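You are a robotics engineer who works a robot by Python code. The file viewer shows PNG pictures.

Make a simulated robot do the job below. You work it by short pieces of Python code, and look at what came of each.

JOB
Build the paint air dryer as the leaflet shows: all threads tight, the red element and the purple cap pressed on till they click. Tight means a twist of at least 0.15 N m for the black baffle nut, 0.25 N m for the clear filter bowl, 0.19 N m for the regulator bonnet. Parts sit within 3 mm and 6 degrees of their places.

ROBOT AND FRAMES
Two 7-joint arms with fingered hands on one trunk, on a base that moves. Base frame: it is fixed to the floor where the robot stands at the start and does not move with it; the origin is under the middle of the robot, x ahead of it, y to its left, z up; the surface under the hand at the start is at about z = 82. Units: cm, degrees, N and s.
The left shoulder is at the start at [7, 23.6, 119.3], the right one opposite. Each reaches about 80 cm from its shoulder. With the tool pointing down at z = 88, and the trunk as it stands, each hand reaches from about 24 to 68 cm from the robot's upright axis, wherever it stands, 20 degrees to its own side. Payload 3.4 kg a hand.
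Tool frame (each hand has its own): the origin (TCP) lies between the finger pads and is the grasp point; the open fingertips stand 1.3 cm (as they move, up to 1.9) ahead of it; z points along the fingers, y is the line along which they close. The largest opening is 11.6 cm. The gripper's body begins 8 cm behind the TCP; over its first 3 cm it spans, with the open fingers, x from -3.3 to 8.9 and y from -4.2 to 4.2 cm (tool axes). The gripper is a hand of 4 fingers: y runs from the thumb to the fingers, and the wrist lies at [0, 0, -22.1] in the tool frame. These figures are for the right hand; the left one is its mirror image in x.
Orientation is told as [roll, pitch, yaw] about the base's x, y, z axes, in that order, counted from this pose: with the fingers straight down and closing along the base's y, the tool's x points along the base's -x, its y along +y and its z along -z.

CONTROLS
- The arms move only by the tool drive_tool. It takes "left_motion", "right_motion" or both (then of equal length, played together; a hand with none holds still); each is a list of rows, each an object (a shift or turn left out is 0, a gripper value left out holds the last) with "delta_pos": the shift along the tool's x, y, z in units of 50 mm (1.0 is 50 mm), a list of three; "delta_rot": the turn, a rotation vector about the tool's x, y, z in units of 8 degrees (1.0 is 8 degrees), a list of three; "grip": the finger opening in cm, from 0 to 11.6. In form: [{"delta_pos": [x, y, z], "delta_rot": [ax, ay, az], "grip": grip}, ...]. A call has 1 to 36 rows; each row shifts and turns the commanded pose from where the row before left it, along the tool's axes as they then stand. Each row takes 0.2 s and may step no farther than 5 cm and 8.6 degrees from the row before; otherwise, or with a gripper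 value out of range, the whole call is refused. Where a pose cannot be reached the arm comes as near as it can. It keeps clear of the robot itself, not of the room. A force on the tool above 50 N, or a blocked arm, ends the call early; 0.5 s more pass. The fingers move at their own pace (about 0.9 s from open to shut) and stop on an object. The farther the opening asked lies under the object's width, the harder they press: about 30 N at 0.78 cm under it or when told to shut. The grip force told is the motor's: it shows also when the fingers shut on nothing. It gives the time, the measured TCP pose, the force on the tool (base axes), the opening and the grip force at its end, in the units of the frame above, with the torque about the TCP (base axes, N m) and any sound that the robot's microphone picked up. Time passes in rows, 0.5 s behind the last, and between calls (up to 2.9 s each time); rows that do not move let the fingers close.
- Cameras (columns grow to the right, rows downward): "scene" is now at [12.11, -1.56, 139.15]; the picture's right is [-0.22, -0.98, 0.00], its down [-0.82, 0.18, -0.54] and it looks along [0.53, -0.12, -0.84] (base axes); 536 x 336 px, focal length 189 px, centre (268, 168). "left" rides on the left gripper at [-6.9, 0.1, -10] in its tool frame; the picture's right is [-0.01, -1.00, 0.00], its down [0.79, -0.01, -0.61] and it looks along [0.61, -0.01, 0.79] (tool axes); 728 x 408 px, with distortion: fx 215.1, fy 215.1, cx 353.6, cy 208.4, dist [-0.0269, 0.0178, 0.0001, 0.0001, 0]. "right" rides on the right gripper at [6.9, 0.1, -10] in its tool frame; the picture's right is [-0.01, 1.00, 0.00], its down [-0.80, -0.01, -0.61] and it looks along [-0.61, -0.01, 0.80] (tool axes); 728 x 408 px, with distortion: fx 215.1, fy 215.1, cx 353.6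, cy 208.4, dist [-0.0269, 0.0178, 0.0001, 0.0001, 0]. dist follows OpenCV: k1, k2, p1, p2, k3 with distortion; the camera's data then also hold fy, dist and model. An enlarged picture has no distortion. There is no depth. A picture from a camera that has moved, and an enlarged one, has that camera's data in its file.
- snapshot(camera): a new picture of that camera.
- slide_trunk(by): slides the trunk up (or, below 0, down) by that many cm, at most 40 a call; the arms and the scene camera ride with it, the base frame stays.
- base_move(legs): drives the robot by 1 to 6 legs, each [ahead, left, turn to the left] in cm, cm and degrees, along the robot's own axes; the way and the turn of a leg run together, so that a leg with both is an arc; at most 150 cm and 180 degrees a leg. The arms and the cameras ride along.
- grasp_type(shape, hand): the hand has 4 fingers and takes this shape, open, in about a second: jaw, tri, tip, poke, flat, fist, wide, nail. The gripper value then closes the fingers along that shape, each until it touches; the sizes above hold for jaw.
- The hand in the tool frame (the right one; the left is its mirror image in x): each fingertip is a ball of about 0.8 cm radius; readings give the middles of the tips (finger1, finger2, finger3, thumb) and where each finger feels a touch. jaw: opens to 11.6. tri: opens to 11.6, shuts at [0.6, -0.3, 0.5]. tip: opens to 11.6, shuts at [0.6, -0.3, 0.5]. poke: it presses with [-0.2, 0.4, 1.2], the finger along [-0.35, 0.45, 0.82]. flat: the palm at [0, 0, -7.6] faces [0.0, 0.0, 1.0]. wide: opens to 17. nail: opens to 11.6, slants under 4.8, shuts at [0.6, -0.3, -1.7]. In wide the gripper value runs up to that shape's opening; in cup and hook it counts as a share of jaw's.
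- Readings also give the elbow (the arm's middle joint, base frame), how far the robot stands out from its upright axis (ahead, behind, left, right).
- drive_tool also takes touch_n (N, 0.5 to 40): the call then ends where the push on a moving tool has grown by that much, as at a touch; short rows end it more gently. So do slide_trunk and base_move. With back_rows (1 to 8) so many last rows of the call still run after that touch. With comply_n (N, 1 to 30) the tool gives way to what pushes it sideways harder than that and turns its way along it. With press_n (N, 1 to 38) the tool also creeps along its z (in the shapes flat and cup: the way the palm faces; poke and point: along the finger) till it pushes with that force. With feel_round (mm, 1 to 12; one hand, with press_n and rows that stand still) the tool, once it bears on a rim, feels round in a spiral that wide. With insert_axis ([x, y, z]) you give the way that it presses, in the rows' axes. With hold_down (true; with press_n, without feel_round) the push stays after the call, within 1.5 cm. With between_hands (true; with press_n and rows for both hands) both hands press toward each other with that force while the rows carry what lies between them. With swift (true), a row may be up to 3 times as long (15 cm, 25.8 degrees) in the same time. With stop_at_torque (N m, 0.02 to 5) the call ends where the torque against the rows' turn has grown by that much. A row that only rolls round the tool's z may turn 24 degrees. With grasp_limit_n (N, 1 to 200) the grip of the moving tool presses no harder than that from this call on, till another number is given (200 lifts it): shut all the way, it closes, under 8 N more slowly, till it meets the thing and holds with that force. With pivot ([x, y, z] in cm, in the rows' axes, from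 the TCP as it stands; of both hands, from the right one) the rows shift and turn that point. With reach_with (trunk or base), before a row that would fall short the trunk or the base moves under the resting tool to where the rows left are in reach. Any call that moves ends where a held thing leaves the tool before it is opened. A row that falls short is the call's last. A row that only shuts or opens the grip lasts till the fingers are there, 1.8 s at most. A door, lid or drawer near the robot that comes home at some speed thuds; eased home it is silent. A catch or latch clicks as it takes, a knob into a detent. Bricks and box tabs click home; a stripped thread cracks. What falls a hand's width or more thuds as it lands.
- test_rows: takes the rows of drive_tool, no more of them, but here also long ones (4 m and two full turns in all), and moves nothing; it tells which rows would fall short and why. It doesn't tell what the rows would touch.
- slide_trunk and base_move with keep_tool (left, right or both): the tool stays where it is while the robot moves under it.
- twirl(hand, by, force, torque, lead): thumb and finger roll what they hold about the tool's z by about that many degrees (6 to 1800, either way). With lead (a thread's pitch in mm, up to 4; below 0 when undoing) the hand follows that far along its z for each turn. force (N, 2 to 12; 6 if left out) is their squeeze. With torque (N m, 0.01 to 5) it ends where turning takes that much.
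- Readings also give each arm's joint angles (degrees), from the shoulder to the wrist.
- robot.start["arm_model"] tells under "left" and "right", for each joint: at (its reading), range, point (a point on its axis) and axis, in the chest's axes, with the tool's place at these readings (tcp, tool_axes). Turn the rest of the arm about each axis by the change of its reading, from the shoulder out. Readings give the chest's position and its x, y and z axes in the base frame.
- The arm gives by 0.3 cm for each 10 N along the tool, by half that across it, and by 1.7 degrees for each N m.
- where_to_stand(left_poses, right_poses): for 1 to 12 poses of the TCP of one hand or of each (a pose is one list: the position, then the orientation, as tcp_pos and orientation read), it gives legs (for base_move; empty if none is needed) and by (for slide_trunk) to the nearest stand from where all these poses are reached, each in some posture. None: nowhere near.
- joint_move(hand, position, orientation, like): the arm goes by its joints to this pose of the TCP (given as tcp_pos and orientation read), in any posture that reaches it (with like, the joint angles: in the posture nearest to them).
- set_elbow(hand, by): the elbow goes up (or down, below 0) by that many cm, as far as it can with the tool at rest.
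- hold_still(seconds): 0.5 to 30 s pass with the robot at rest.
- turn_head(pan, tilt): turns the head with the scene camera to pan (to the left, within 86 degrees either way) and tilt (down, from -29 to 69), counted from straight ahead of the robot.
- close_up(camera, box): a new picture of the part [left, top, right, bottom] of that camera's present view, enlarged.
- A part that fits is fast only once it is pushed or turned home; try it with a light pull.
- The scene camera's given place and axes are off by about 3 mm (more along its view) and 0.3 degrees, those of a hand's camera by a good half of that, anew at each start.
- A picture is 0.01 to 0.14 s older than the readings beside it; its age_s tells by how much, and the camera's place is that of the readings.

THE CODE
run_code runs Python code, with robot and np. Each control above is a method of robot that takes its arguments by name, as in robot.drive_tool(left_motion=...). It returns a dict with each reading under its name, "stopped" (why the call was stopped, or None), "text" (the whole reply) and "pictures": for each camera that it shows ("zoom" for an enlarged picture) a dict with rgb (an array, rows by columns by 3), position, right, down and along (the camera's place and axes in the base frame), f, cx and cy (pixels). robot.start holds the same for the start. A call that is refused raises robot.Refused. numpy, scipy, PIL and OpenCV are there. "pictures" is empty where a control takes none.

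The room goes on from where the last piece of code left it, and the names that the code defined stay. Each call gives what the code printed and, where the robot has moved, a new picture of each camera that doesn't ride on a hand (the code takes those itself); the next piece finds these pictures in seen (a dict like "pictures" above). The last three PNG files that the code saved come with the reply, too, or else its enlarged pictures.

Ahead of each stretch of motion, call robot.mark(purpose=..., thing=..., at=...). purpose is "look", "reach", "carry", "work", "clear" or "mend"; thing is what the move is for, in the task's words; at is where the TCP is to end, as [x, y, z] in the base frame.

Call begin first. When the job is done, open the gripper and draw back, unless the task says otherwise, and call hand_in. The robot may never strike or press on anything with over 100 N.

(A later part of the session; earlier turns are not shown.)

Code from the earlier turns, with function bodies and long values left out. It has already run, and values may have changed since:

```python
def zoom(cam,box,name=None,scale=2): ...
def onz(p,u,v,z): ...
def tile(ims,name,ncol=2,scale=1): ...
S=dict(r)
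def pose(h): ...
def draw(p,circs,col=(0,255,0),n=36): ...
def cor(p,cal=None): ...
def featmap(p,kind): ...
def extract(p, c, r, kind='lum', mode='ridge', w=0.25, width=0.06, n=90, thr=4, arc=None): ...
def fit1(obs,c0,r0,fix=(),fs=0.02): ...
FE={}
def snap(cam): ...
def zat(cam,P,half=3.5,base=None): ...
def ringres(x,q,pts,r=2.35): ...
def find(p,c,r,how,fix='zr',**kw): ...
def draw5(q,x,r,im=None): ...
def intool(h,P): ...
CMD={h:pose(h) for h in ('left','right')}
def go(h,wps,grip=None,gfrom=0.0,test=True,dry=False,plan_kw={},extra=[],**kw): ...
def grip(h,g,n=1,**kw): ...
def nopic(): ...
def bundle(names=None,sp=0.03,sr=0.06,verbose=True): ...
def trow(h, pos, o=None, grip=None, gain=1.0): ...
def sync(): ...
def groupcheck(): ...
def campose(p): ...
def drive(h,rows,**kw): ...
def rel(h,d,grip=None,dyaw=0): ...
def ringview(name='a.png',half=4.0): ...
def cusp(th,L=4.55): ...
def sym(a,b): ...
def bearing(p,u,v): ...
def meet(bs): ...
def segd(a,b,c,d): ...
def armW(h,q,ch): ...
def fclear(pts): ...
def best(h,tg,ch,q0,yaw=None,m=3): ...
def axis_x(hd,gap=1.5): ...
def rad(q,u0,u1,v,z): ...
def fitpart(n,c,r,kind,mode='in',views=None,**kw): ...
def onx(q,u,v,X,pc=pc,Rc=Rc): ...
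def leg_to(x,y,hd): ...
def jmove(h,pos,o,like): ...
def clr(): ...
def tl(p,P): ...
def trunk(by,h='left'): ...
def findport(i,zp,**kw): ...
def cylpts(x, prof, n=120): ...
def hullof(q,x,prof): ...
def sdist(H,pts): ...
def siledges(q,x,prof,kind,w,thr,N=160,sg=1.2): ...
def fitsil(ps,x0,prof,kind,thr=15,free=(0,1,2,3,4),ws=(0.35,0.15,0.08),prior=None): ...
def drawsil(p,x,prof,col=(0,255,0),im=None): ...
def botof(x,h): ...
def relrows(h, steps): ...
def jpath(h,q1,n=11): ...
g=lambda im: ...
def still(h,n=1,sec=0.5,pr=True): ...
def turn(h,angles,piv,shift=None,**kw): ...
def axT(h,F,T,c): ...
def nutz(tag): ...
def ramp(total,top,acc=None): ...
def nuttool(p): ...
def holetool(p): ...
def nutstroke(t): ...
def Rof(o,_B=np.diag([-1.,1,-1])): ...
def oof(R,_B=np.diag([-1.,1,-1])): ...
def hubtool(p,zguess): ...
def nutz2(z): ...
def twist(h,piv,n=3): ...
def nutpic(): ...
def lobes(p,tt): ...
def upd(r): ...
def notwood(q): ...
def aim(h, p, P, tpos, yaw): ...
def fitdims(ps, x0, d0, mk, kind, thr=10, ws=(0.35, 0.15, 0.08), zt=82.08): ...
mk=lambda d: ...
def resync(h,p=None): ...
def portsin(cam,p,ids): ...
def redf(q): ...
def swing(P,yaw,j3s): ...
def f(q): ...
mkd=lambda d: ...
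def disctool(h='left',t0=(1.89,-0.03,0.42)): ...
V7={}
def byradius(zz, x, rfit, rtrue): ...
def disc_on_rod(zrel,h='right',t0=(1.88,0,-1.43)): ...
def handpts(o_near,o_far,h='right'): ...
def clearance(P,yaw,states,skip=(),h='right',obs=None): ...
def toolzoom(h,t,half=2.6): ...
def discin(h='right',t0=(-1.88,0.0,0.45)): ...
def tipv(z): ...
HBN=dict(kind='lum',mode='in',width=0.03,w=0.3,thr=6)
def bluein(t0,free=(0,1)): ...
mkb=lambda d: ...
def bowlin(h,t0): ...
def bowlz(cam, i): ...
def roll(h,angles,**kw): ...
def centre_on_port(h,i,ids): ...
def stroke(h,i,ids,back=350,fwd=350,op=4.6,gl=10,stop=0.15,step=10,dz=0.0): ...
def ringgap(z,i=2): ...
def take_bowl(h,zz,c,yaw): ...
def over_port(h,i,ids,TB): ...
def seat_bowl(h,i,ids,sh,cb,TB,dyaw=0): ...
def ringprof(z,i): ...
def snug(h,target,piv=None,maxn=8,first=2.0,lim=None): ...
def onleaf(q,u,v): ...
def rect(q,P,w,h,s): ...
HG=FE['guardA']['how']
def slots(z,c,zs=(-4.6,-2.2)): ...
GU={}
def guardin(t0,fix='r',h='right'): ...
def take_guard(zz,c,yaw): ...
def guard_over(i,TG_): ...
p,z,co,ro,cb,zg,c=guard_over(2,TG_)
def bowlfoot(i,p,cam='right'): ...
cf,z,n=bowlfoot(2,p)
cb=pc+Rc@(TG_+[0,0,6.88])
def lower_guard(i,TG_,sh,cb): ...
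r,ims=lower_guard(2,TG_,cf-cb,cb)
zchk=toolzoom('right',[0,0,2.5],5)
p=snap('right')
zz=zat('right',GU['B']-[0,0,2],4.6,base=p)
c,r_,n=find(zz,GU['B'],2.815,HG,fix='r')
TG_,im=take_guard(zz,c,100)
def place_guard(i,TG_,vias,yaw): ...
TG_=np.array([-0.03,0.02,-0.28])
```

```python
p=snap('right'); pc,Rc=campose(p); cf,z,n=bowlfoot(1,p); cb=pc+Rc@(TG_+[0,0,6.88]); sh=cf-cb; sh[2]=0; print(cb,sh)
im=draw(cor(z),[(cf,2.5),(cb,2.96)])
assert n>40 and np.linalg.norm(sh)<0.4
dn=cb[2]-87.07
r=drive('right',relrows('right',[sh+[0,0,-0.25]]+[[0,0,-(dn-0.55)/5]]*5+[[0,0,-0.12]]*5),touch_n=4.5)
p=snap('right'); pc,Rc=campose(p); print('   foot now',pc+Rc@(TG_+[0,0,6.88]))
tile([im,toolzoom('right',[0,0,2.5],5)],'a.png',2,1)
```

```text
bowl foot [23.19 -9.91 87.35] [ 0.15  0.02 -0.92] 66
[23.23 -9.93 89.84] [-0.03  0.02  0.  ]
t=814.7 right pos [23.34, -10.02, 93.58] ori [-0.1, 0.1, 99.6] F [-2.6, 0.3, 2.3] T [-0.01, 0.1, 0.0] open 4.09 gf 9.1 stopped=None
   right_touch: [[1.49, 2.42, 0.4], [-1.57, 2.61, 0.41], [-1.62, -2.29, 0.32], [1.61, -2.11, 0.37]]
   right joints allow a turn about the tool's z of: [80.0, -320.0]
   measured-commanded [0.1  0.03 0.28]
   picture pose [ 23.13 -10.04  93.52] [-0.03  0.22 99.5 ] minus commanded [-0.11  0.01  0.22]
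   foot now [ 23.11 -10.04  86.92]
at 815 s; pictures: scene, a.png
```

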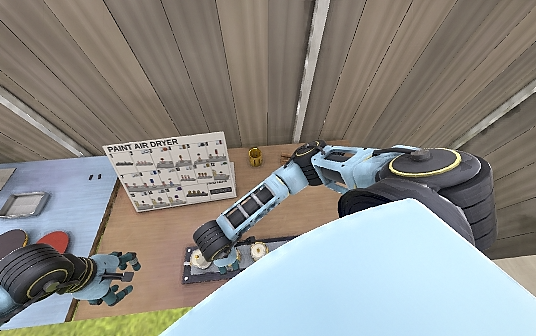

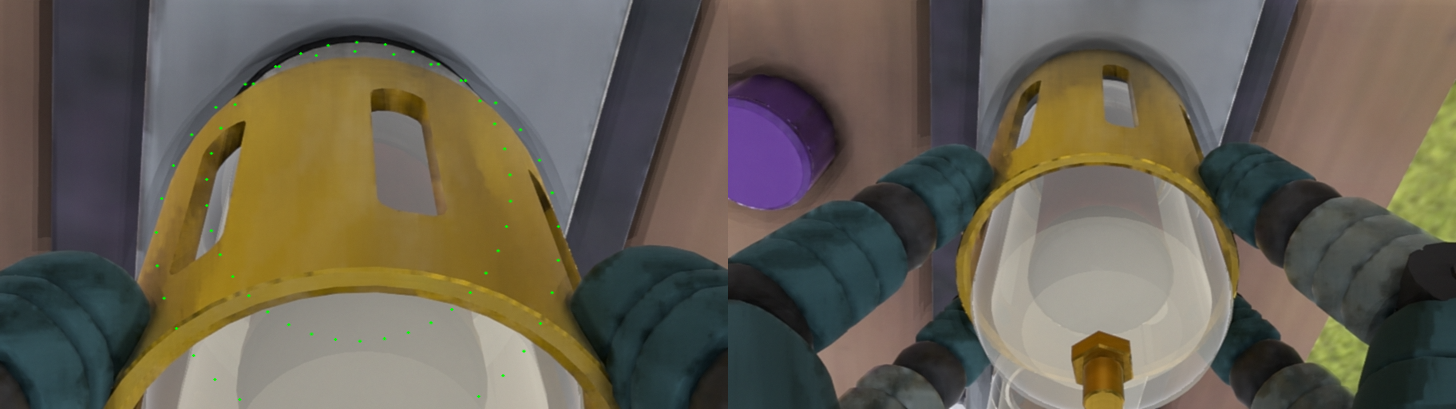

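```python
robot.mark(purpose='clear',thing='yellow guard',at=[23.1,-10,99.8])
r=grip('right',6.0); resync('right')
robot.mark(purpose='reach',thing='yellow guard',at=[66.47,-20.83,88.65])
r=go('right',[(CMD['right'][0]+[0,0,6.4],99),([40,-21.5,100.2],94),([66.47,-20.83,99],88)],grip=6.4,gfrom=0.4,plan_kw=dict(v=4.2,blend=2))
r=trunk(-6,'right'); print(S['chest position'])
p=snap('right'); zz=zat('right',GU['C']-[0,0,2],4.6,base=p); c,r_,n=find(zz,GU['C'],2.815,HG,fix='r'); print(c,n,slots(zz,c),tl(zz,c))
tile([p,draw(cor(zz),[(c,2.815)])],'a.png',2,1)
assert n>60 and np.linalg.norm(c-GU['C'])<0.6
TG_,im=take_guard(zz,c,88); tile([p,im],'a.png',2,1)
```

```text
t=817.3 right pos [23.36, -10.2, 93.46] ori [-0.2, 0.2, 99.6] F [0.9, 0.3, 0.0] T [0.02, 0.03, 0.01] open 5.96 gf 0.1 stopped=None
   right_mean force: [-0.41, -0.23, 0.39]
   right joints allow a turn about the tool's z of: [80.0, -320.0]
   measured-commanded [ 0.12 -0.15  0.16]
   picture pose [ 23.28 -10.16  93.56] [-0.12  0.19 99.49] minus commanded [ 0.05 -0.11  0.26]
t=821.1 right pos [66.67, -20.67, 98.96] ori [-0.1, 0.0, 88.4] F [-0.3, -0.2, 0.3] T [0.02, -0.01, 0.02] open 6.30 gf 0.2 stopped=None
   right joints allow a turn about the tool's z of: [120.0, -220.0]
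   measured-commanded [ 0.2   0.16 -0.04]
   picture pose [ 66.59 -20.6   98.94] [-0.13  0.02 88.35] minus commanded [ 0.12  0.23 -0.06]
t=822.5 right pos [66.62, -20.74, 92.96] ori [-0.2, 0.0, 88.4] F [-0.7, 0.0, -0.5] T [0.01, -0.02, 0.03] open 6.30 gf 0.0 stopped=None
[2.18, -23.58, 134.27]
[ 66.53 -20.93  88.88] 86 [(36.9, 3.4), (33.3, 56.0)] [ 0.08 -0.    4.13]
t=825.5 right pos [66.57, -20.81, 88.56] ori [-0.1, 0.1, 87.7] F [0.2, -0.5, 0.1] T [0.03, 0.04, -0.02] open 6.30 gf 0.0 stopped=None
   right joints allow a turn about the tool's z of: [130.0, -220.0]
   picture pose [ 66.37 -20.77  88.58] [-0.07  0.02 87.89] minus commanded [-0.22  0.1   0.02]
   guard top [ 66.47 -20.86  88.88] 2.815 73 tool [ 0.08 -0.1  -0.3 ] slots [(37.5, 3.8), (33.5, 61.1)]
t=826.7 right pos [66.64, -20.99, 88.53] ori [0.0, 0.0, 87.9] F [-0.5, 0.1, 0.0] T [0.04, 0.01, -0.01] open 4.10 gf 9.1 stopped=None
   right_touch: [[1.52, 2.45, 0.37], [-1.64, 2.38, 0.48], [-1.5, -2.41, 0.45], [1.65, -2.32, 0.45]]
   right joints allow a turn about the tool's z of: [130.0, -220.0]
   picture pose [ 66.71 -20.77  88.72] [-0.08  0.03 87.87] minus commanded [0.03 0.19 0.16]
[[1.9, 2.77, 0.47], [-1.83, 2.92, 0.55], [-1.89, -2.84, 0.41], [1.94, -2.76, 0.29]]
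   guard top [ 66.7  -20.75  89.03] 2.815 55 tool [-0.02  0.   -0.31] slots [(31.6, 7.6), (32.0, 59.5)]
at 827 s; pictures: scene, a.png
```

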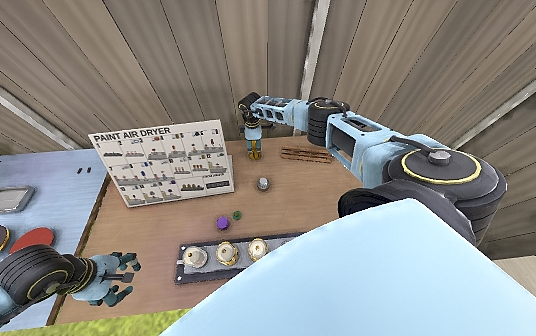

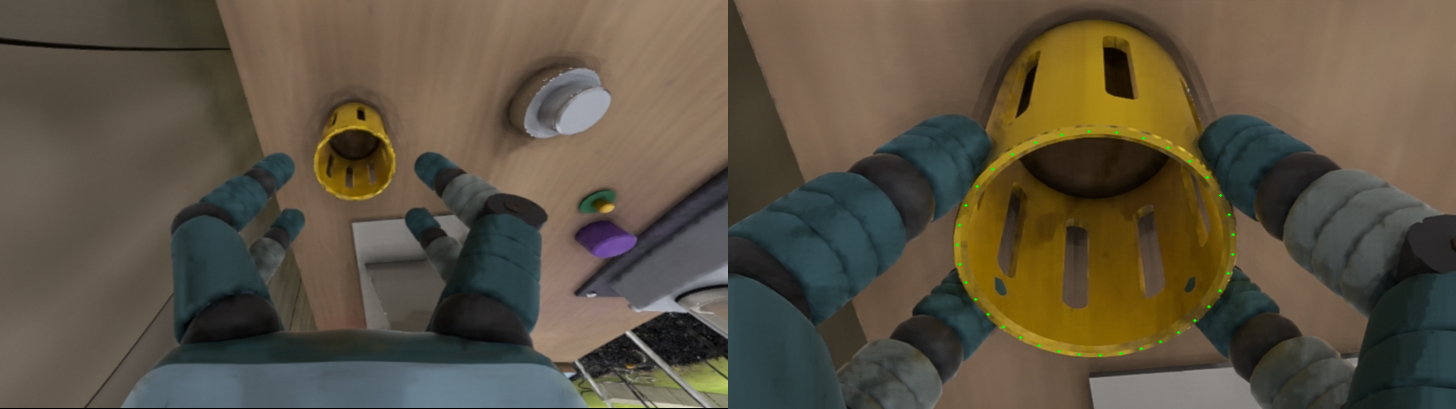

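```python
robot.mark(purpose='clear',thing='yellow guard',at=[17,23,114.5])
resync('left'); r=go('left',[([17,23,114.5],285)],plan_kw=dict(v=4.5))
robot.mark(purpose='carry',thing='yellow guard',at=[23.03,-0.43,93.7])
TG_=np.array([-0.02,0.01,-0.3])
def lower_guard(i,TG_,sh,cb):
    p0,Ra=CMD['right']; yaw=oof(Ra)[2]; sh=np.array([sh[0],sh[1],0]); dn=cb[2]-95.9
    r=go('right',[(p0+sh+[0,0,-0.6],yaw),(p0+sh+[0,0,-dn],yaw)],plan_kw=dict(v=1.2,blend=0.4),touch_n=4.5)
    p=snap('right'); pc,Rc=campose(p); cf,z,n=bowlfoot(i,p); cb=pc+Rc@(TG_+[0,0,6.88]); sh=cf-cb; sh[2]=0; print('   foot',cb,'shift',sh)
    im=draw(cor(z),[(cf,2.5),(cb,2.96)])
    if n<40 or np.linalg.norm(sh)>0.4: sh=sh*0
    dn=cb[2]-87.07
    r=drive('right',relrows('right',[sh+[0,0,-0.35]]+[[0,0,-(dn-0.65)/17]]*17+[[0,0,-0.12]]*5),touch_n=5)
    p=snap('right'); pc,Rc=campose(p); print('   foot now',pc+Rc@(TG_+[0,0,6.88]))
    return r,[im,toolzoom('right',[0,0,2.5],5)]
r=place_guard(0,TG_,[(45,-21.5,0.8,93),(32,-6,0.8,99)],101)
```

```text
t=828.9 left pos [17.15, 23.01, 114.35] ori [0.2, -0.2, -75.3] F [0.1, -0.7, 1.5] T [-0.02, 0.01, 0.01] open 3.25 gf 0.1 stopped=None
   left joints allow a turn about the tool's z of: [10.0, -320.0]
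   measured-commanded [ 0.15  0.01 -0.15]
   picture pose [ 17.03  22.95 114.47] [  0.06  -0.47 -75.06] minus commanded [ 0.03 -0.05 -0.03]
t=834.5 right pos [23.02, -0.47, 104.48] ori [0.0, 0.1, 101.0] F [-0.5, 0.5, -0.8] T [0.0, 0.01, 0.02] open 4.10 gf 9.1 stopped=None
   right_touch: [[1.61, 2.3, 0.35], [-1.59, 2.43, 0.36], [-1.6, -2.42, 0.39], [1.75, -2.33, 0.31]]
   right joints allow a turn about the tool's z of: [60.0, -290.0]
   picture pose [ 23.05  -0.51 104.56] [  0.04  -0.05 100.86] minus commanded [ 0.01 -0.07  0.08]
   bowl foot [23.21 -0.5  87.35] [ 0.17 -0.06 -0.93] 81
   guard foot [23.03 -0.49 97.98] shift [  0.18  -0.01 -10.63]
t=836.0 right pos [23.07, -0.54, 102.5] ori [0.0, 0.1, 101.0] F [-0.7, -0.1, -0.5] T [0.01, -0.02, 0.01] open 4.12 gf 8.5 stopped=None
   right_touch: [[1.65, 2.29, 0.4], [-1.61, 2.42, 0.35], [-1.54, -2.31, 0.44], [1.72, -2.34, 0.41]]
   right joints allow a turn about the tool's z of: [70.0, -290.0]
   measured-commanded [-0.14 -0.09  0.1 ]
   picture pose [ 23.12  -0.65 102.64] [  0.08   0.09 100.85] minus commanded [-0.1  -0.2   0.23]
   bowl foot [23.14 -0.59 87.35] [ 0.11 -0.15 -0.93] 90
   foot [23.1  -0.65 96.06] shift [0.04 0.05 0.  ]
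t=841.3 right pos [23.24, -0.54, 93.55] ori [0.0, 0.1, 101.0] F [0.8, 0.5, -0.3] T [0.01, 0.01, -0.02] open 4.12 gf 9.0 stopped=stopped in row 23 (right hand): the force on the tool changed by as much as was asked; the commanded pose now lies on the row's line, as far along as the tool got
   right_touch: [[1.5, 2.24, 0.48], [-1.59, 2.39, 0.41], [-1.63, -2.33, 0.42], [1.72, -2.23, 0.39]]
   right joints allow a turn about the tool's z of: [80.0, -290.0]
   stopped in row 23 (right hand): the force on the tool changed by as much as was asked; the commanded pose now lies on the row's line, as far along as the tool got
   picture pose [23.2  -0.39 93.65] [  0.01  -0.1  100.83] minus commanded [-0.04  0.15  0.1 ]
   foot now [23.18 -0.36 87.07]
at 841 s; pictures: scene, a.png
```

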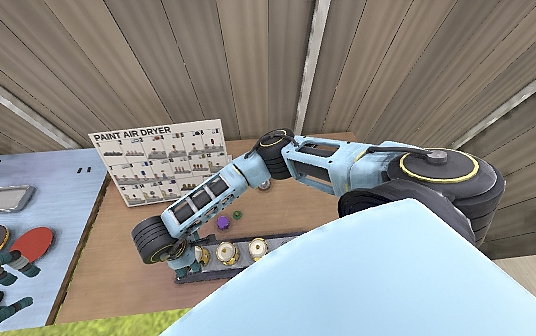

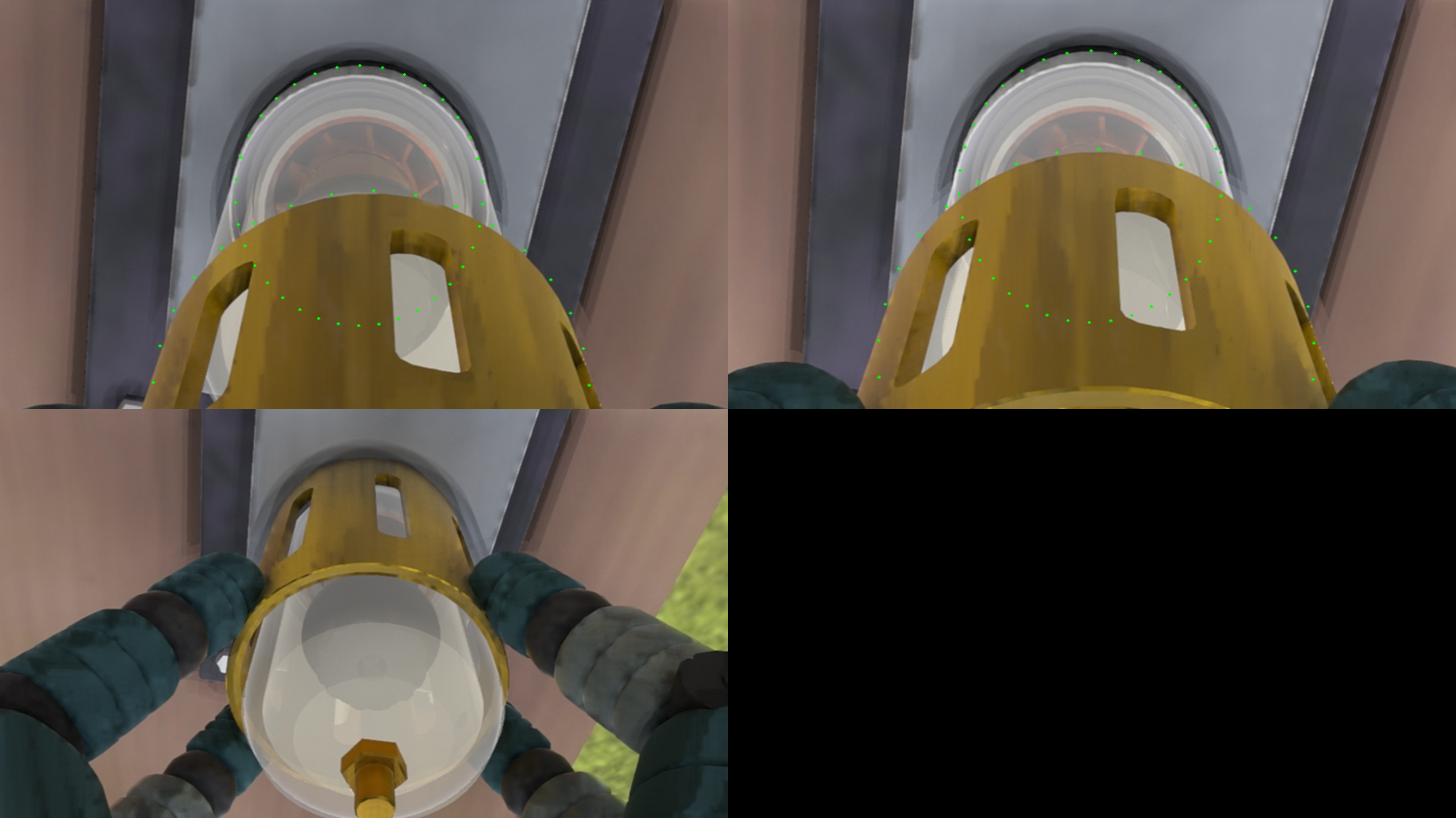

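```python
robot.mark(purpose='clear',thing='yellow guard',at=[23.1,-0.5,99.8])
r=grip('right',6.0); resync('right')
robot.mark(purpose='reach',thing='green diaphragm',at=[38.07,-15.55,83.75])
r=go('right',[(CMD['right'][0]+[0,0,6.4],101),([36,-9,99.8],95),([38.1,-15.55,92],90),([38.1,-15.55,86.5],90)],grip=2.6,gfrom=0.4,plan_kw=dict(v=4,blend=2))
p=snap('right'); zz=zat('right',[38.07,-17.43,82.8],2.4,base=p)
HGr=dict(kind='green',mode='in',width=0.025,w=0.3,thr=10)
mkg=lambda d:(d[0],[(0,d[1]),(d[0],d[1])])
x,PG,d,n,m=fitdims(zz,[38.1,-17.43],[0.25,1.69],mkg,'green',thr=10); print(x,d,n,m,tl(zz,x[:3]))
z4=zat('right',FE['port3']['c'],3.0,base=p); zg=zat('right',[23.04,-10,90],13,base=p)
tile([p,drawsil(zz,x,PG),g(V7['green']['rgb']),zg],'a.png',2,1)
```

```text
t=842.2 right pos [23.22, -0.5, 93.57] ori [0.0, 0.1, 101.0] F [0.3, 0.8, 0.3] T [0.01, -0.03, 0.0] open 5.94 gf 0.0 stopped=None
   right_mean force: [0.46, 0.25, 0.39]
   right joints allow a turn about the tool's z of: [80.0, -290.0]
   picture pose [23.17 -0.44 93.53] [  0.01  -0.03 100.92] minus commanded [-0.07  0.1  -0.02]
t=845.4 right pos [38.16, -15.62, 86.47] ori [0.3, 0.1, 90.2] F [-0.1, 0.2, 0.6] T [0.0, 0.03, 0.03] open 2.59 gf 0.0 stopped=None
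   right joints allow a turn about the tool's z of: [100.0, -290.0]
   picture pose [ 38.13 -15.41  86.51] [ 0.31  0.08 90.03] minus commanded [0.03 0.14 0.01]
Traceback (most recent call last):
  File "code240", line 9, in <module>
    x,PG,d,n,m=fitdims(zz,[38.1,-17.43],[0.25,1.69],mkg,'green',thr=10); print(x,d,n,m,tl(zz,x[:3]))
               ~~~~~~~^^^^^^^^^^^^^^^^^^^^^^^^^^^^^^^^^^^^^^^^^^^^^^^^^
  File "code160", line 9, in fitdims
    s=least_squares(f,v,loss='cauchy',f_scale=max(0.015,w/6)); v=s.x
  File "code160", line 8, in <lambda>
    f=lambda v:np.concatenate([sdist(hullof(q,*un(v)),pts)/k for q,pts,k in obs if len(pts)])
               ~~~~~~~~~~~~~~^^^^^^^^^^^^^^^^^^^^^^^^^^^^^^^^^^^^^^^^^^^^^^^^^^^^^^^^^^^^^^^^
ValueError: need at least one array to concatenate
at 845 s; pictures: scene, 1749_zoom.png
```

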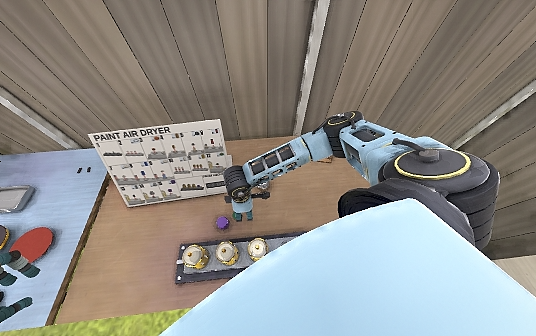

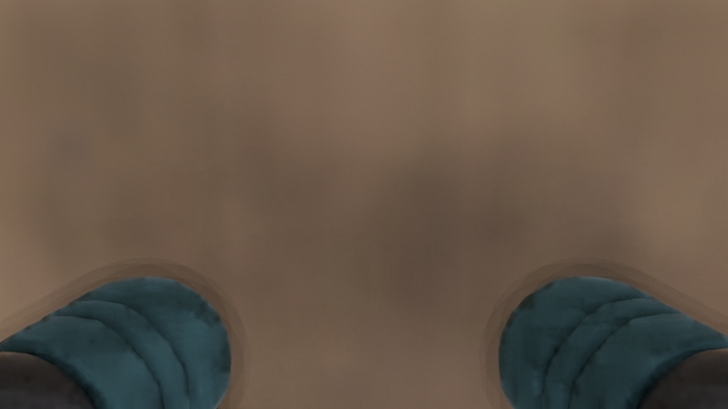

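```python
p=snap('right'); q=cor(p)
F=featmap(p,'green'); im=p['rgb'].astype(int); m=(im[...,1]-im[...,0]>20)&(im[...,1]-im[...,2]>12)
ys,xs=np.nonzero(m); print(len(xs),np.median(xs),np.median(ys))
c0=onz(q,np.median(xs),np.median(ys),82.3); print(c0, onz(cor(V7['green']),132/0.66,(707-540)/0.66,82.3))
zz=zat('right',c0+[0,0,0.5],2.6,base=p)
tile([p,zz],'a.png',2,1)
```

```text
601 355.0 202.0
[ 38.1  -12.42  82.3 ] [ 38.18 -11.9   82.3 ]
at 845 s; pictures: a.png
```

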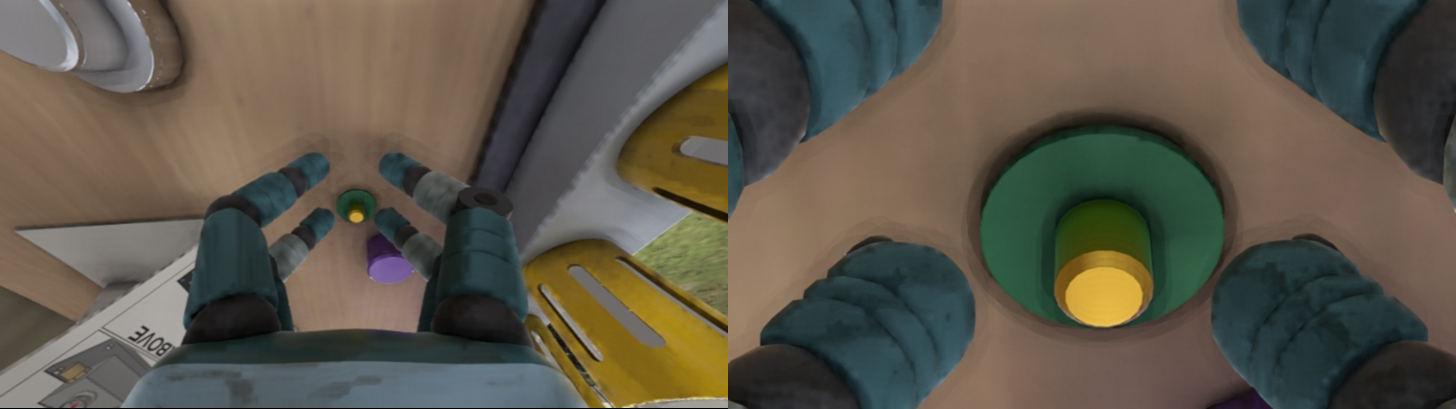

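```python
p=snap('right'); ps=snap('scene')
z1=zat('right',[38.1,-12.2,82.8],half=3.5)
from PIL import Image
Image.fromarray(p['rgb']).save('r.png'); Image.fromarray(z1['rgb']).save('z.png'); Image.fromarray(ps['rgb']).resize((1072,672)).save('s.png')
print(pose('right'),CMD['right'],HG,HBN)
print({k:(v['c'],v.get('r')) for k,v in FE.items() if k.startswith('port')})
```

```text
(array([ 38.16, -15.62,  86.47]), array([[ 0.  , -1.  , -0.01],
       [-1.  , -0.  , -0.  ],
       [ 0.  ,  0.01, -1.  ]])) (array([ 38.1 , -15.55,  86.5 ]), array([[-0., -1., -0.],
       [-1.,  0.,  0.],
       [-0., -0., -1.]])) {'kind': 'lum', 'mode': 'ridge', 'width': 0.07, 'w': 0.35, 'thr': 10} {'kind': 'lum', 'mode': 'in', 'width': 0.03, 'w': 0.3, 'thr': 6}
{'port0': (array([23.03, -0.44, 88.28]), np.float64(1.9154098675027291)), 'port1': (array([23.05, -9.93, 88.27]), np.float64(1.9151886579020032)), 'port2': (array([ 23.05, -19.43,  88.28]), np.float64(1.9269360247793728)), 'port3': (array([ 23.05, -28.93,  88.27]), np.float64(1.919439750640163))}
at 845 s; pictures: r.png, z.png, s.png
```

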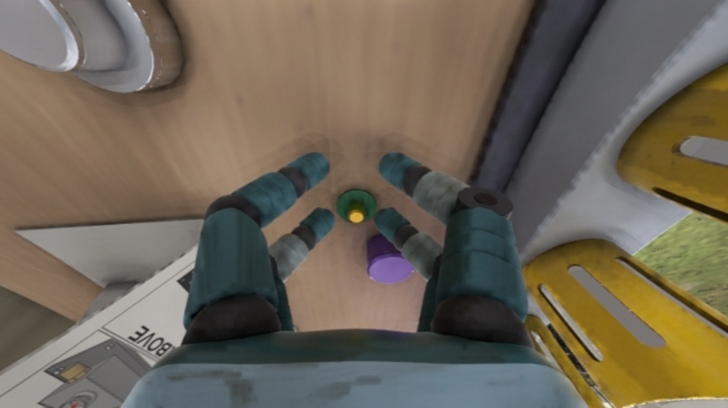

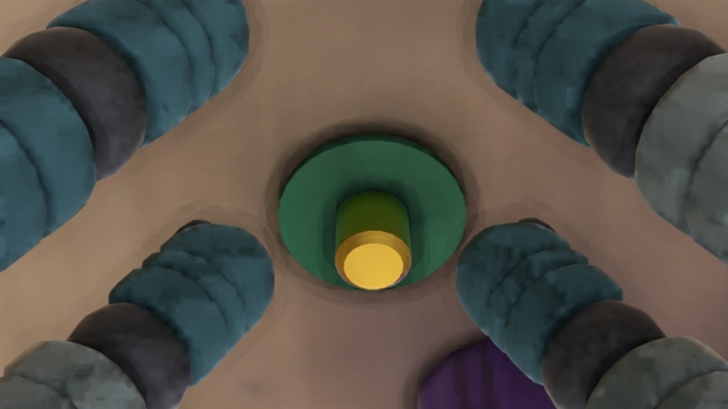

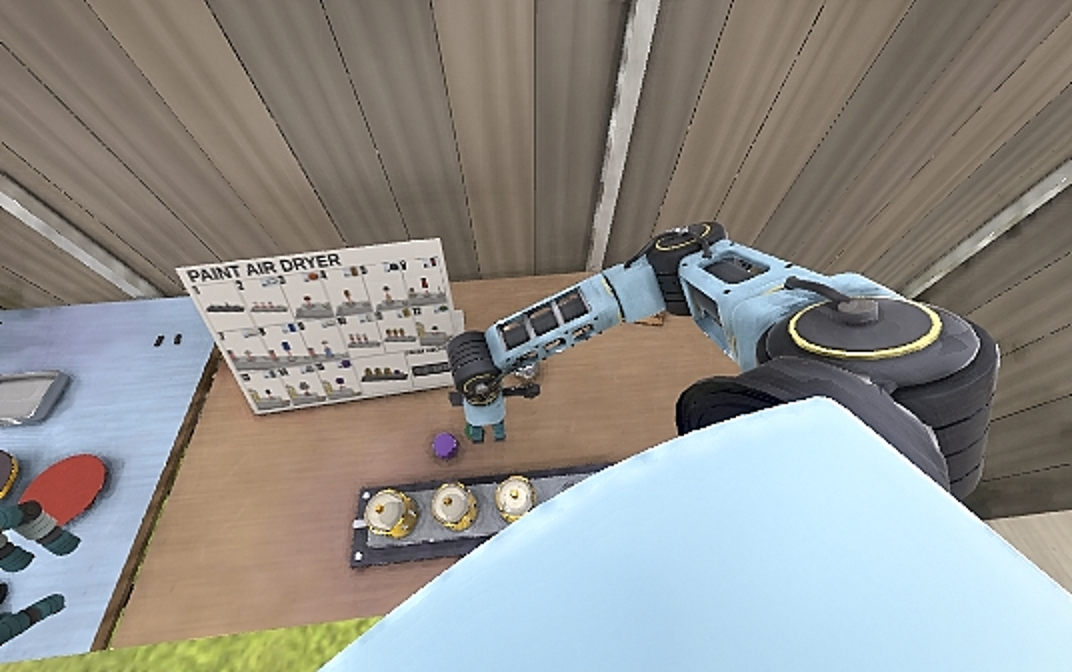

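```python
zl=zoom('scene',[112,165,182,210],'leaf.png',scale=2)
zz=zat('right',[38.1,-12.2,82.8],half=2.4)
c=np.array([38.1,-12.2,82.25])
for it,w in enumerate((0.4,0.15,0.08)):
    pts=extract(zz,c,1.69,kind='green',mode='in',w=w,width=0.04,thr=6)
    c,r_,ok=fit1([(zz,pts)],c,1.69,'z'); print(c,r_,ok.sum(),len(pts))
cg=c
t=onz(cor(zz),*np.array(zz['rgb'].shape[1::-1])/2,83.65)
c2=np.array([cg[0],cg[1],83.65])
for it,w in enumerate((0.3,0.12,0.06)):
    pts=extract(zz,c2,0.48,kind='lum',mode='in',w=w,width=0.02,thr=10)
    c2,r2,ok=fit1([(zz,pts)],c2,0.48,'z'); print(c2,r2,ok.sum(),len(pts))
Image.fromarray(draw(cor(zz),[(cg,r_),(c2,r2)])).save('z.png')
```

```text
[ 38.   -11.89  82.25] 1.701695655023895 88 88
[ 38.   -11.88  82.25] 1.6991142274539819 90 90
[ 38.   -11.88  82.25] 1.6989944580432508 90 90
[ 38.   -11.91  83.65] 0.4953300447633625 79 79
[ 38.   -11.91  83.65] 0.49536127634693955 90 90
[ 38.   -11.91  83.65] 0.4952105089049198 89 89
at 845 s; pictures: leaf.png, z.png
```

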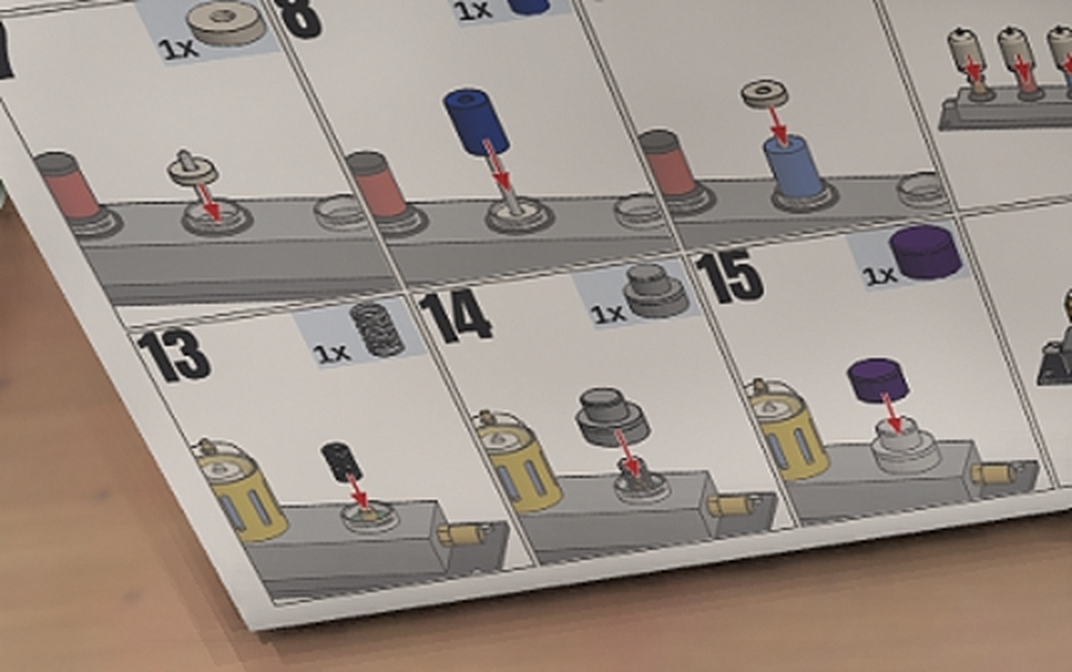

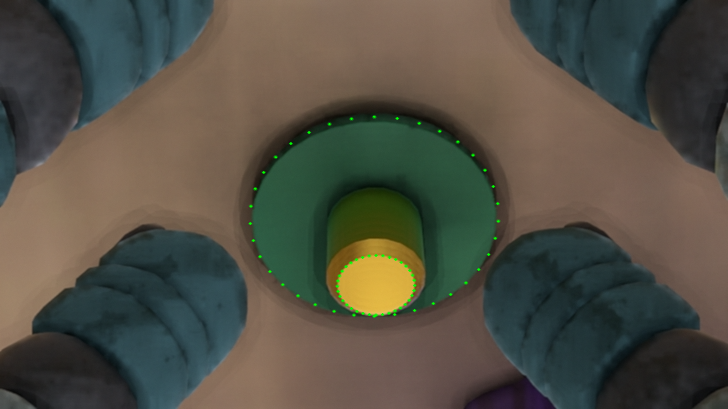

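```python
Pg=np.array([cg[0],cg[1]-0.01,83.30])
tg=aim('right',p,Pg,[-1.88,0,0.45],90); print(tg)
print(clearance(tg,90,[(2.6,2.6)],obs={'purple':[(34.87,-7.21,2.1,84.7)]}))
robot.mark(purpose='reach',thing='green diaphragm',at=[float(a) for a in tg])
r=go('right',[(tg+[0,0,1.6],90),(tg,90)],grip=2.4,plan_kw=dict(v=1.6,acc=0.6,blend=1.2))
def green_in(h,c0,top=1.57):
    p=snap(h); zz=zat(h,np.array(c0)+[0,0,0.6],half=2.4,base=p); c=np.array(c0,float)
    for w in (0.4,0.15,0.08):
        pts=extract(zz,c,1.70,kind='green',mode='in',w=w,width=0.04,thr=6); c,r_,ok=fit1([(zz,pts)],c,1.70,'z')
    c2=np.array([c[0],c[1],c[2]+1.40])
    for w in (0.3,0.12,0.06):
        pts=extract(zz,c2,0.495,kind='lum',mode='in',w=w,width=0.02,thr=10); c2,r2,ok2=fit1([(zz,pts)],c2,0.495,'z')
    print('disc',c,round(r_,3),ok.sum(),'stem top',c2,round(r2,3),ok2.sum(),'in tool',tl(p,c),tl(p,c2))
    return p,zz,c,r_,c2,r2
p,zz,c,r_,c2,r2=green_in('right',cg)
print(S['right_fingertips'])
Image.fromarray(draw(cor(zz),[(c,r_),(c2,r2)])).save('z.png')
```

```text
[ 37.97 -13.91  83.74]
(1.81, 'purple')
t=846.7 right pos [38.07, -13.86, 83.76] ori [0.4, 0.2, 90.1] F [-0.2, 0.0, 1.2] T [0.01, -0.02, 0.01] open 2.47 gf 0.0 stopped=None
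   right joints allow a turn about the tool's z of: [100.0, -290.0]
   picture pose [ 37.97 -13.75  83.69] [ 0.41  0.08 90.06] minus commanded [ 0.    0.15 -0.05]
disc [ 37.99 -11.94  82.25] 1.712 66 stem top [ 37.99 -11.98  83.65] 0.494 88 in tool [-1.81 -0.04  1.44] [-1.78 -0.03  0.04]
[[1.95, 1.99, 0.39], [-1.92, 1.96, 0.44], [-1.96, -1.99, 0.49], [1.9, -2.02, 0.54]]
at 847 s; pictures: scene, z.png
```

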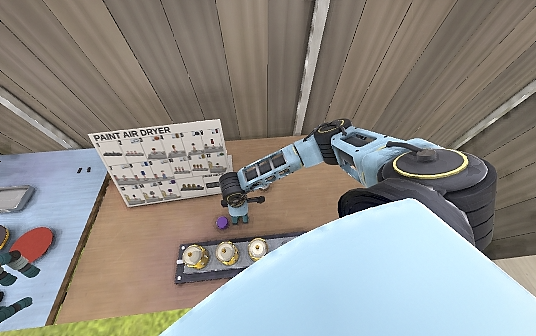

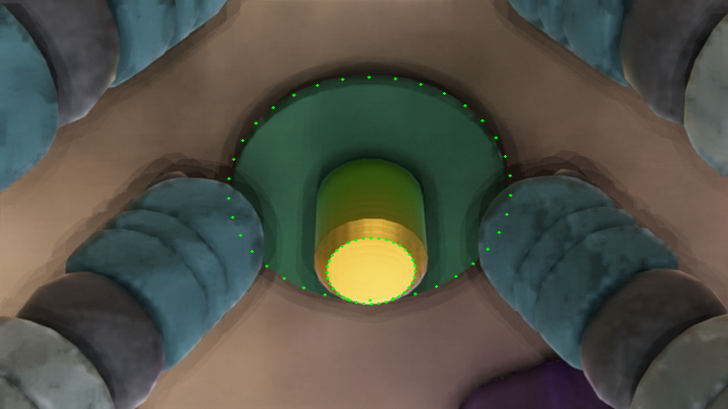

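```python
r=drive('right',relrows('right',[([0,-0.12,0.05],1.8),([0,0,0],1.8)]))
p,zz,c,r_,c2,r2=green_in('right',c)
print(S['right_fingertips'])
Image.fromarray(draw(cor(zz),[(c,r_),(c2,r2)])).save('z.png')
```

```text
t=847.6 right pos [37.98, -14.04, 83.79] ori [0.3, 0.1, 90.0] F [0.2, 0.8, 0.6] T [0.05, 0.02, 0.01] open 1.71 gf 0.1 stopped=None
   right joints allow a turn about the tool's z of: [100.0, -290.0]
   picture pose [ 37.97 -13.92  83.68] [ 0.31  0.13 90.12] minus commanded [ 0.    0.1  -0.11]
disc [ 37.98 -11.98  82.25] 1.708 54 stem top [ 37.98 -12.01  83.65] 0.491 89 in tool [-1.95 -0.02  1.43] [-1.91 -0.01  0.03]
[[1.95, 1.74, 0.47], [-1.87, 1.71, 0.47], [-1.87, -1.74, 0.57], [1.8, -1.69, 0.53]]
at 848 s; pictures: scene, z.png
```

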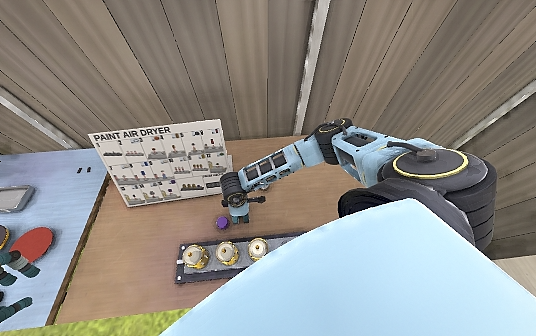

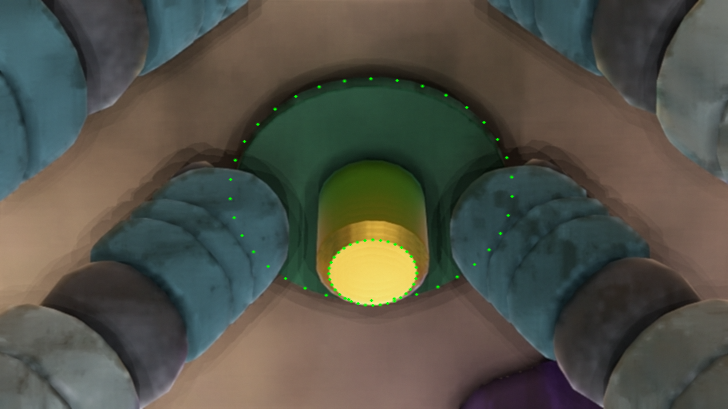

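```python
P4=FE['port3']['c']
p0=CMD['right'][0]
for yaw in (90,110,135,70):
    R_=Rof([0,0,yaw]); T=np.array([P4[0],P4[1],90.5])-R_@np.array([-1.9,0,0])
    print(yaw,T,end=' ')
    go('right',[(p0+[0,0,4],90),((35,-19,90.8),90),((29.5,-29.5,90.8),yaw),(T,yaw),(T-[0,0,1.2],yaw)],dry=True)
print(S['right_joint angles'],S['chest position'],S['right_elbow'])
```

```text
90 [ 23.05 -30.83  90.5 ] 11 every row is in reach
110 [ 23.7  -30.72  90.5 ] 11 every row is in reach
135 [ 24.4  -30.28  90.5 ] 13 every row is in reach
70 [ 22.4  -30.72  90.5 ] 11 every row is in reach
[49.7, 31.6, -94.6, 96.0, -128.6, 70.1, 102.3] [2.2, -23.48, 134.06] [42.08, -41.74, 117.92]
at 848 s; pictures: scene
```

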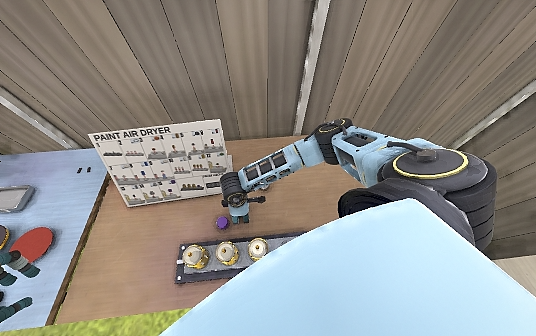

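```python
r=drive('right',[{'grip':0.2}],grasp_limit_n=6)
p,zz,c,r_,c2,r2=green_in('right',c)
print(S['right_fingertips'])
Image.fromarray(draw(cor(zz),[(c,r_),(c2,r2)])).save('z.png')
```

```text
t=849.0 right pos [37.98, -14.04, 83.79] ori [0.3, 0.1, 90.0] F [0.4, -0.3, 0.4] T [0.02, 0.0, 0.03] open 0.33 gf 5.5 stopped=None
   right_mean force: [-0.22, 0.14, 0.58]
   right_touch: [-, [-1.79, 1.67, 1.4], [-2.3, -1.68, 1.43], -]
   right joints allow a turn about the tool's z of: [100.0, -290.0]
   picture pose [ 37.97 -13.92  83.68] [ 0.31  0.14 90.12] minus commanded [ 0.    0.1  -0.11]
disc [ 37.98 -11.97  82.25] 1.704 52 stem top [ 37.98 -12.    83.65] 0.492 87 in tool [-1.96 -0.02  1.43] [-1.92 -0.02  0.03]
[[1.96, 0.73, 0.36], [-1.91, 1.44, 0.49], [-1.92, -1.51, 0.56], [1.91, -0.53, 0.41]]
at 849 s; pictures: scene, z.png
```

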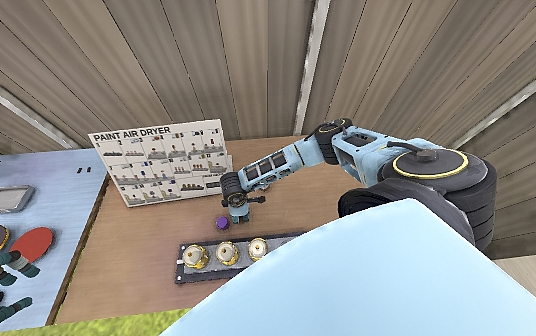

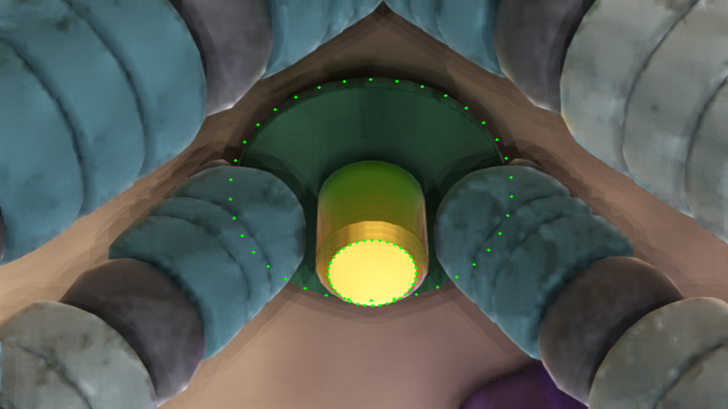

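```python
robot.mark(purpose='mend',thing='green diaphragm',at=[float(a) for a in CMD['right'][0]+[0,0,0.14]])
r=drive('right',[{'grip':1.7}]+relrows('right',[[0,0,0.14]]))
p,zz,c,r_,c2,r2=green_in('right',c)
print(S['right_fingertips'])
Image.fromarray(draw(cor(zz),[(c,r_),(c2,r2)])).save('z.png')
```

```text
t=850.7 right pos [38.0, -14.09, 83.81] ori [0.3, 0.1, 90.0] F [0.5, -0.3, -0.4] T [0.0, 0.03, -0.02] open 1.61 gf 0.0 stopped=None
   right joints allow a turn about the tool's z of: [100.0, -290.0]
   measured-commanded [ 0.03 -0.06 -0.12]
   picture pose [ 38.04 -14.09  83.9 ] [ 0.31  0.09 89.96] minus commanded [ 0.07 -0.06 -0.03]
disc [ 38.1  -11.98  82.25] 1.726 49 stem top [ 38.1  -12.    83.65] 0.497 87 in tool [-2.11 -0.07  1.65] [-2.08 -0.06  0.25]
[[1.88, 1.7, 0.49], [-1.92, 1.68, 0.55], [-1.91, -1.57, 0.53], [1.91, -1.66, 0.46]]
at 851 s; pictures: scene, z.png
```

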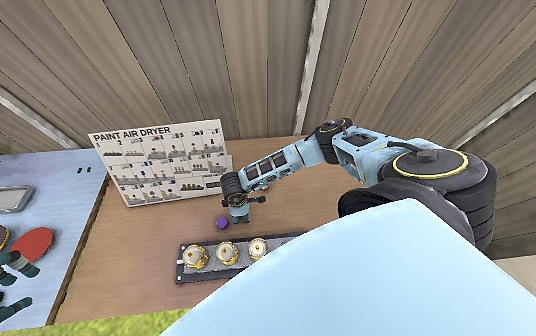

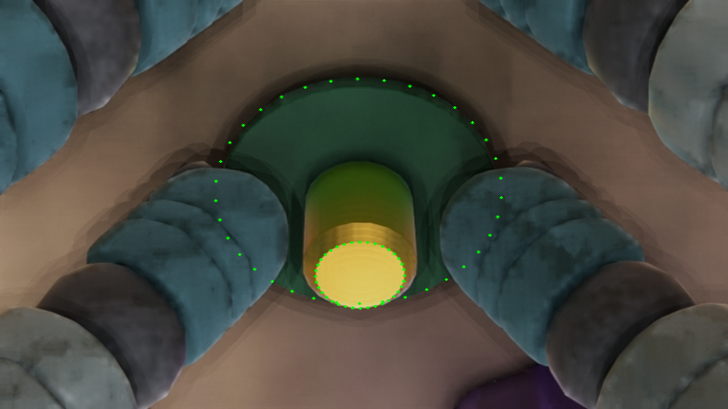

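```python
def green_tool(p,zz,c,r_,c2,r2):
    a=tl(p,byradius(zz,c,r_,1.704)); b=tl(p,byradius(zz,c2,r2,0.4925)); print('   by size: disc',a,'stem top',b); return a,b
for k in range(3):
    o=green_in('right',c); green_tool(*o)
```

```text
disc [ 38.11 -11.98  82.25] 1.726 51 stem top [ 38.1  -12.    83.65] 0.496 89 in tool [-2.11 -0.07  1.65] [-2.08 -0.06  0.25]
   by size: disc [-1.99 -0.07  1.5 ] stem top [-2.02 -0.06  0.17]
disc [ 38.11 -11.98  82.25] 1.726 52 stem top [ 38.1  -12.    83.65] 0.496 90 in tool [-2.11 -0.07  1.65] [-2.08 -0.06  0.25]
   by size: disc [-1.99 -0.07  1.5 ] stem top [-2.02 -0.06  0.18]
disc [ 38.11 -11.98  82.25] 1.725 51 stem top [ 38.1  -12.    83.65] 0.496 89 in tool [-2.11 -0.07  1.65] [-2.08 -0.06  0.25]
   by size: disc [-1.99 -0.07  1.5 ] stem top [-2.02 -0.06  0.17]
at 851 s; pictures: 1787_zoom.png, 1789_zoom.png, 1791_zoom.png
```

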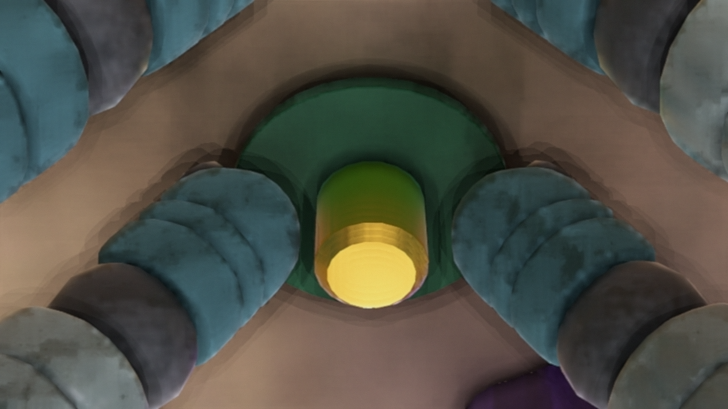

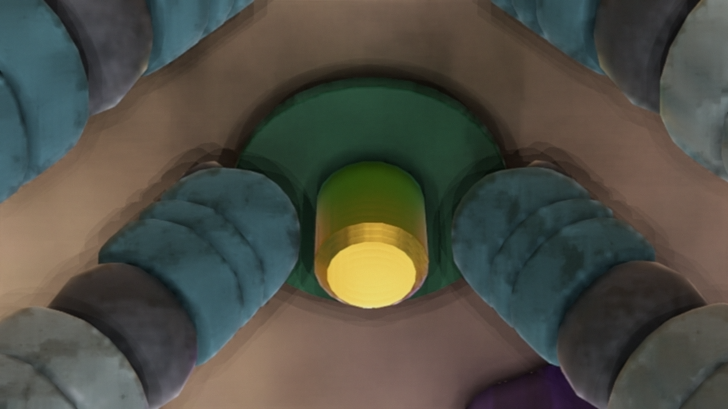

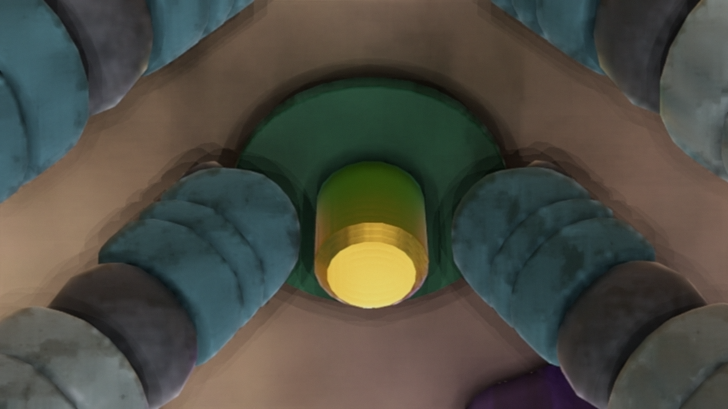

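```python
r=drive('right',relrows('right',[[0.03,0.09,0.02]])+[{'grip':0.2}],grasp_limit_n=6)
o=green_in('right',c); green_tool(*o)
print(S['right_fingertips'])
Image.fromarray(o[1]['rgb']).save('z.png')
```

```text
t=852.0 right pos [37.95, -13.97, 83.79] ori [0.3, 0.1, 90.0] F [-0.3, -0.1, 0.4] T [-0.02, 0.0, 0.0] open 0.08 gf 6.0 stopped=None
   right_touch: [-, [-1.94, 0.72, 0.5], [-2.01, -0.56, 0.43], -]
   right joints allow a turn about the tool's z of: [100.0, -290.0]
   measured-commanded [-0.05 -0.03 -0.16]
   picture pose [ 38.01 -13.99  83.8 ] [ 0.38  0.05 90.1 ] minus commanded [ 0.01 -0.05 -0.15]
disc [ 37.95 -11.93  82.25] 1.713 48 stem top [ 37.96 -11.94  83.65] 0.494 86 in tool [-2.06  0.05  1.55] [-2.05  0.04  0.15]
   by size: disc [-2.02  0.05  1.49] stem top [-2.02  0.04  0.12]
[[1.98, 0.72, 0.4], [-1.88, 1.29, 0.56], [-1.93, -1.11, 0.5], [1.86, -0.55, 0.38]]
at 852 s; pictures: scene, z.png
```

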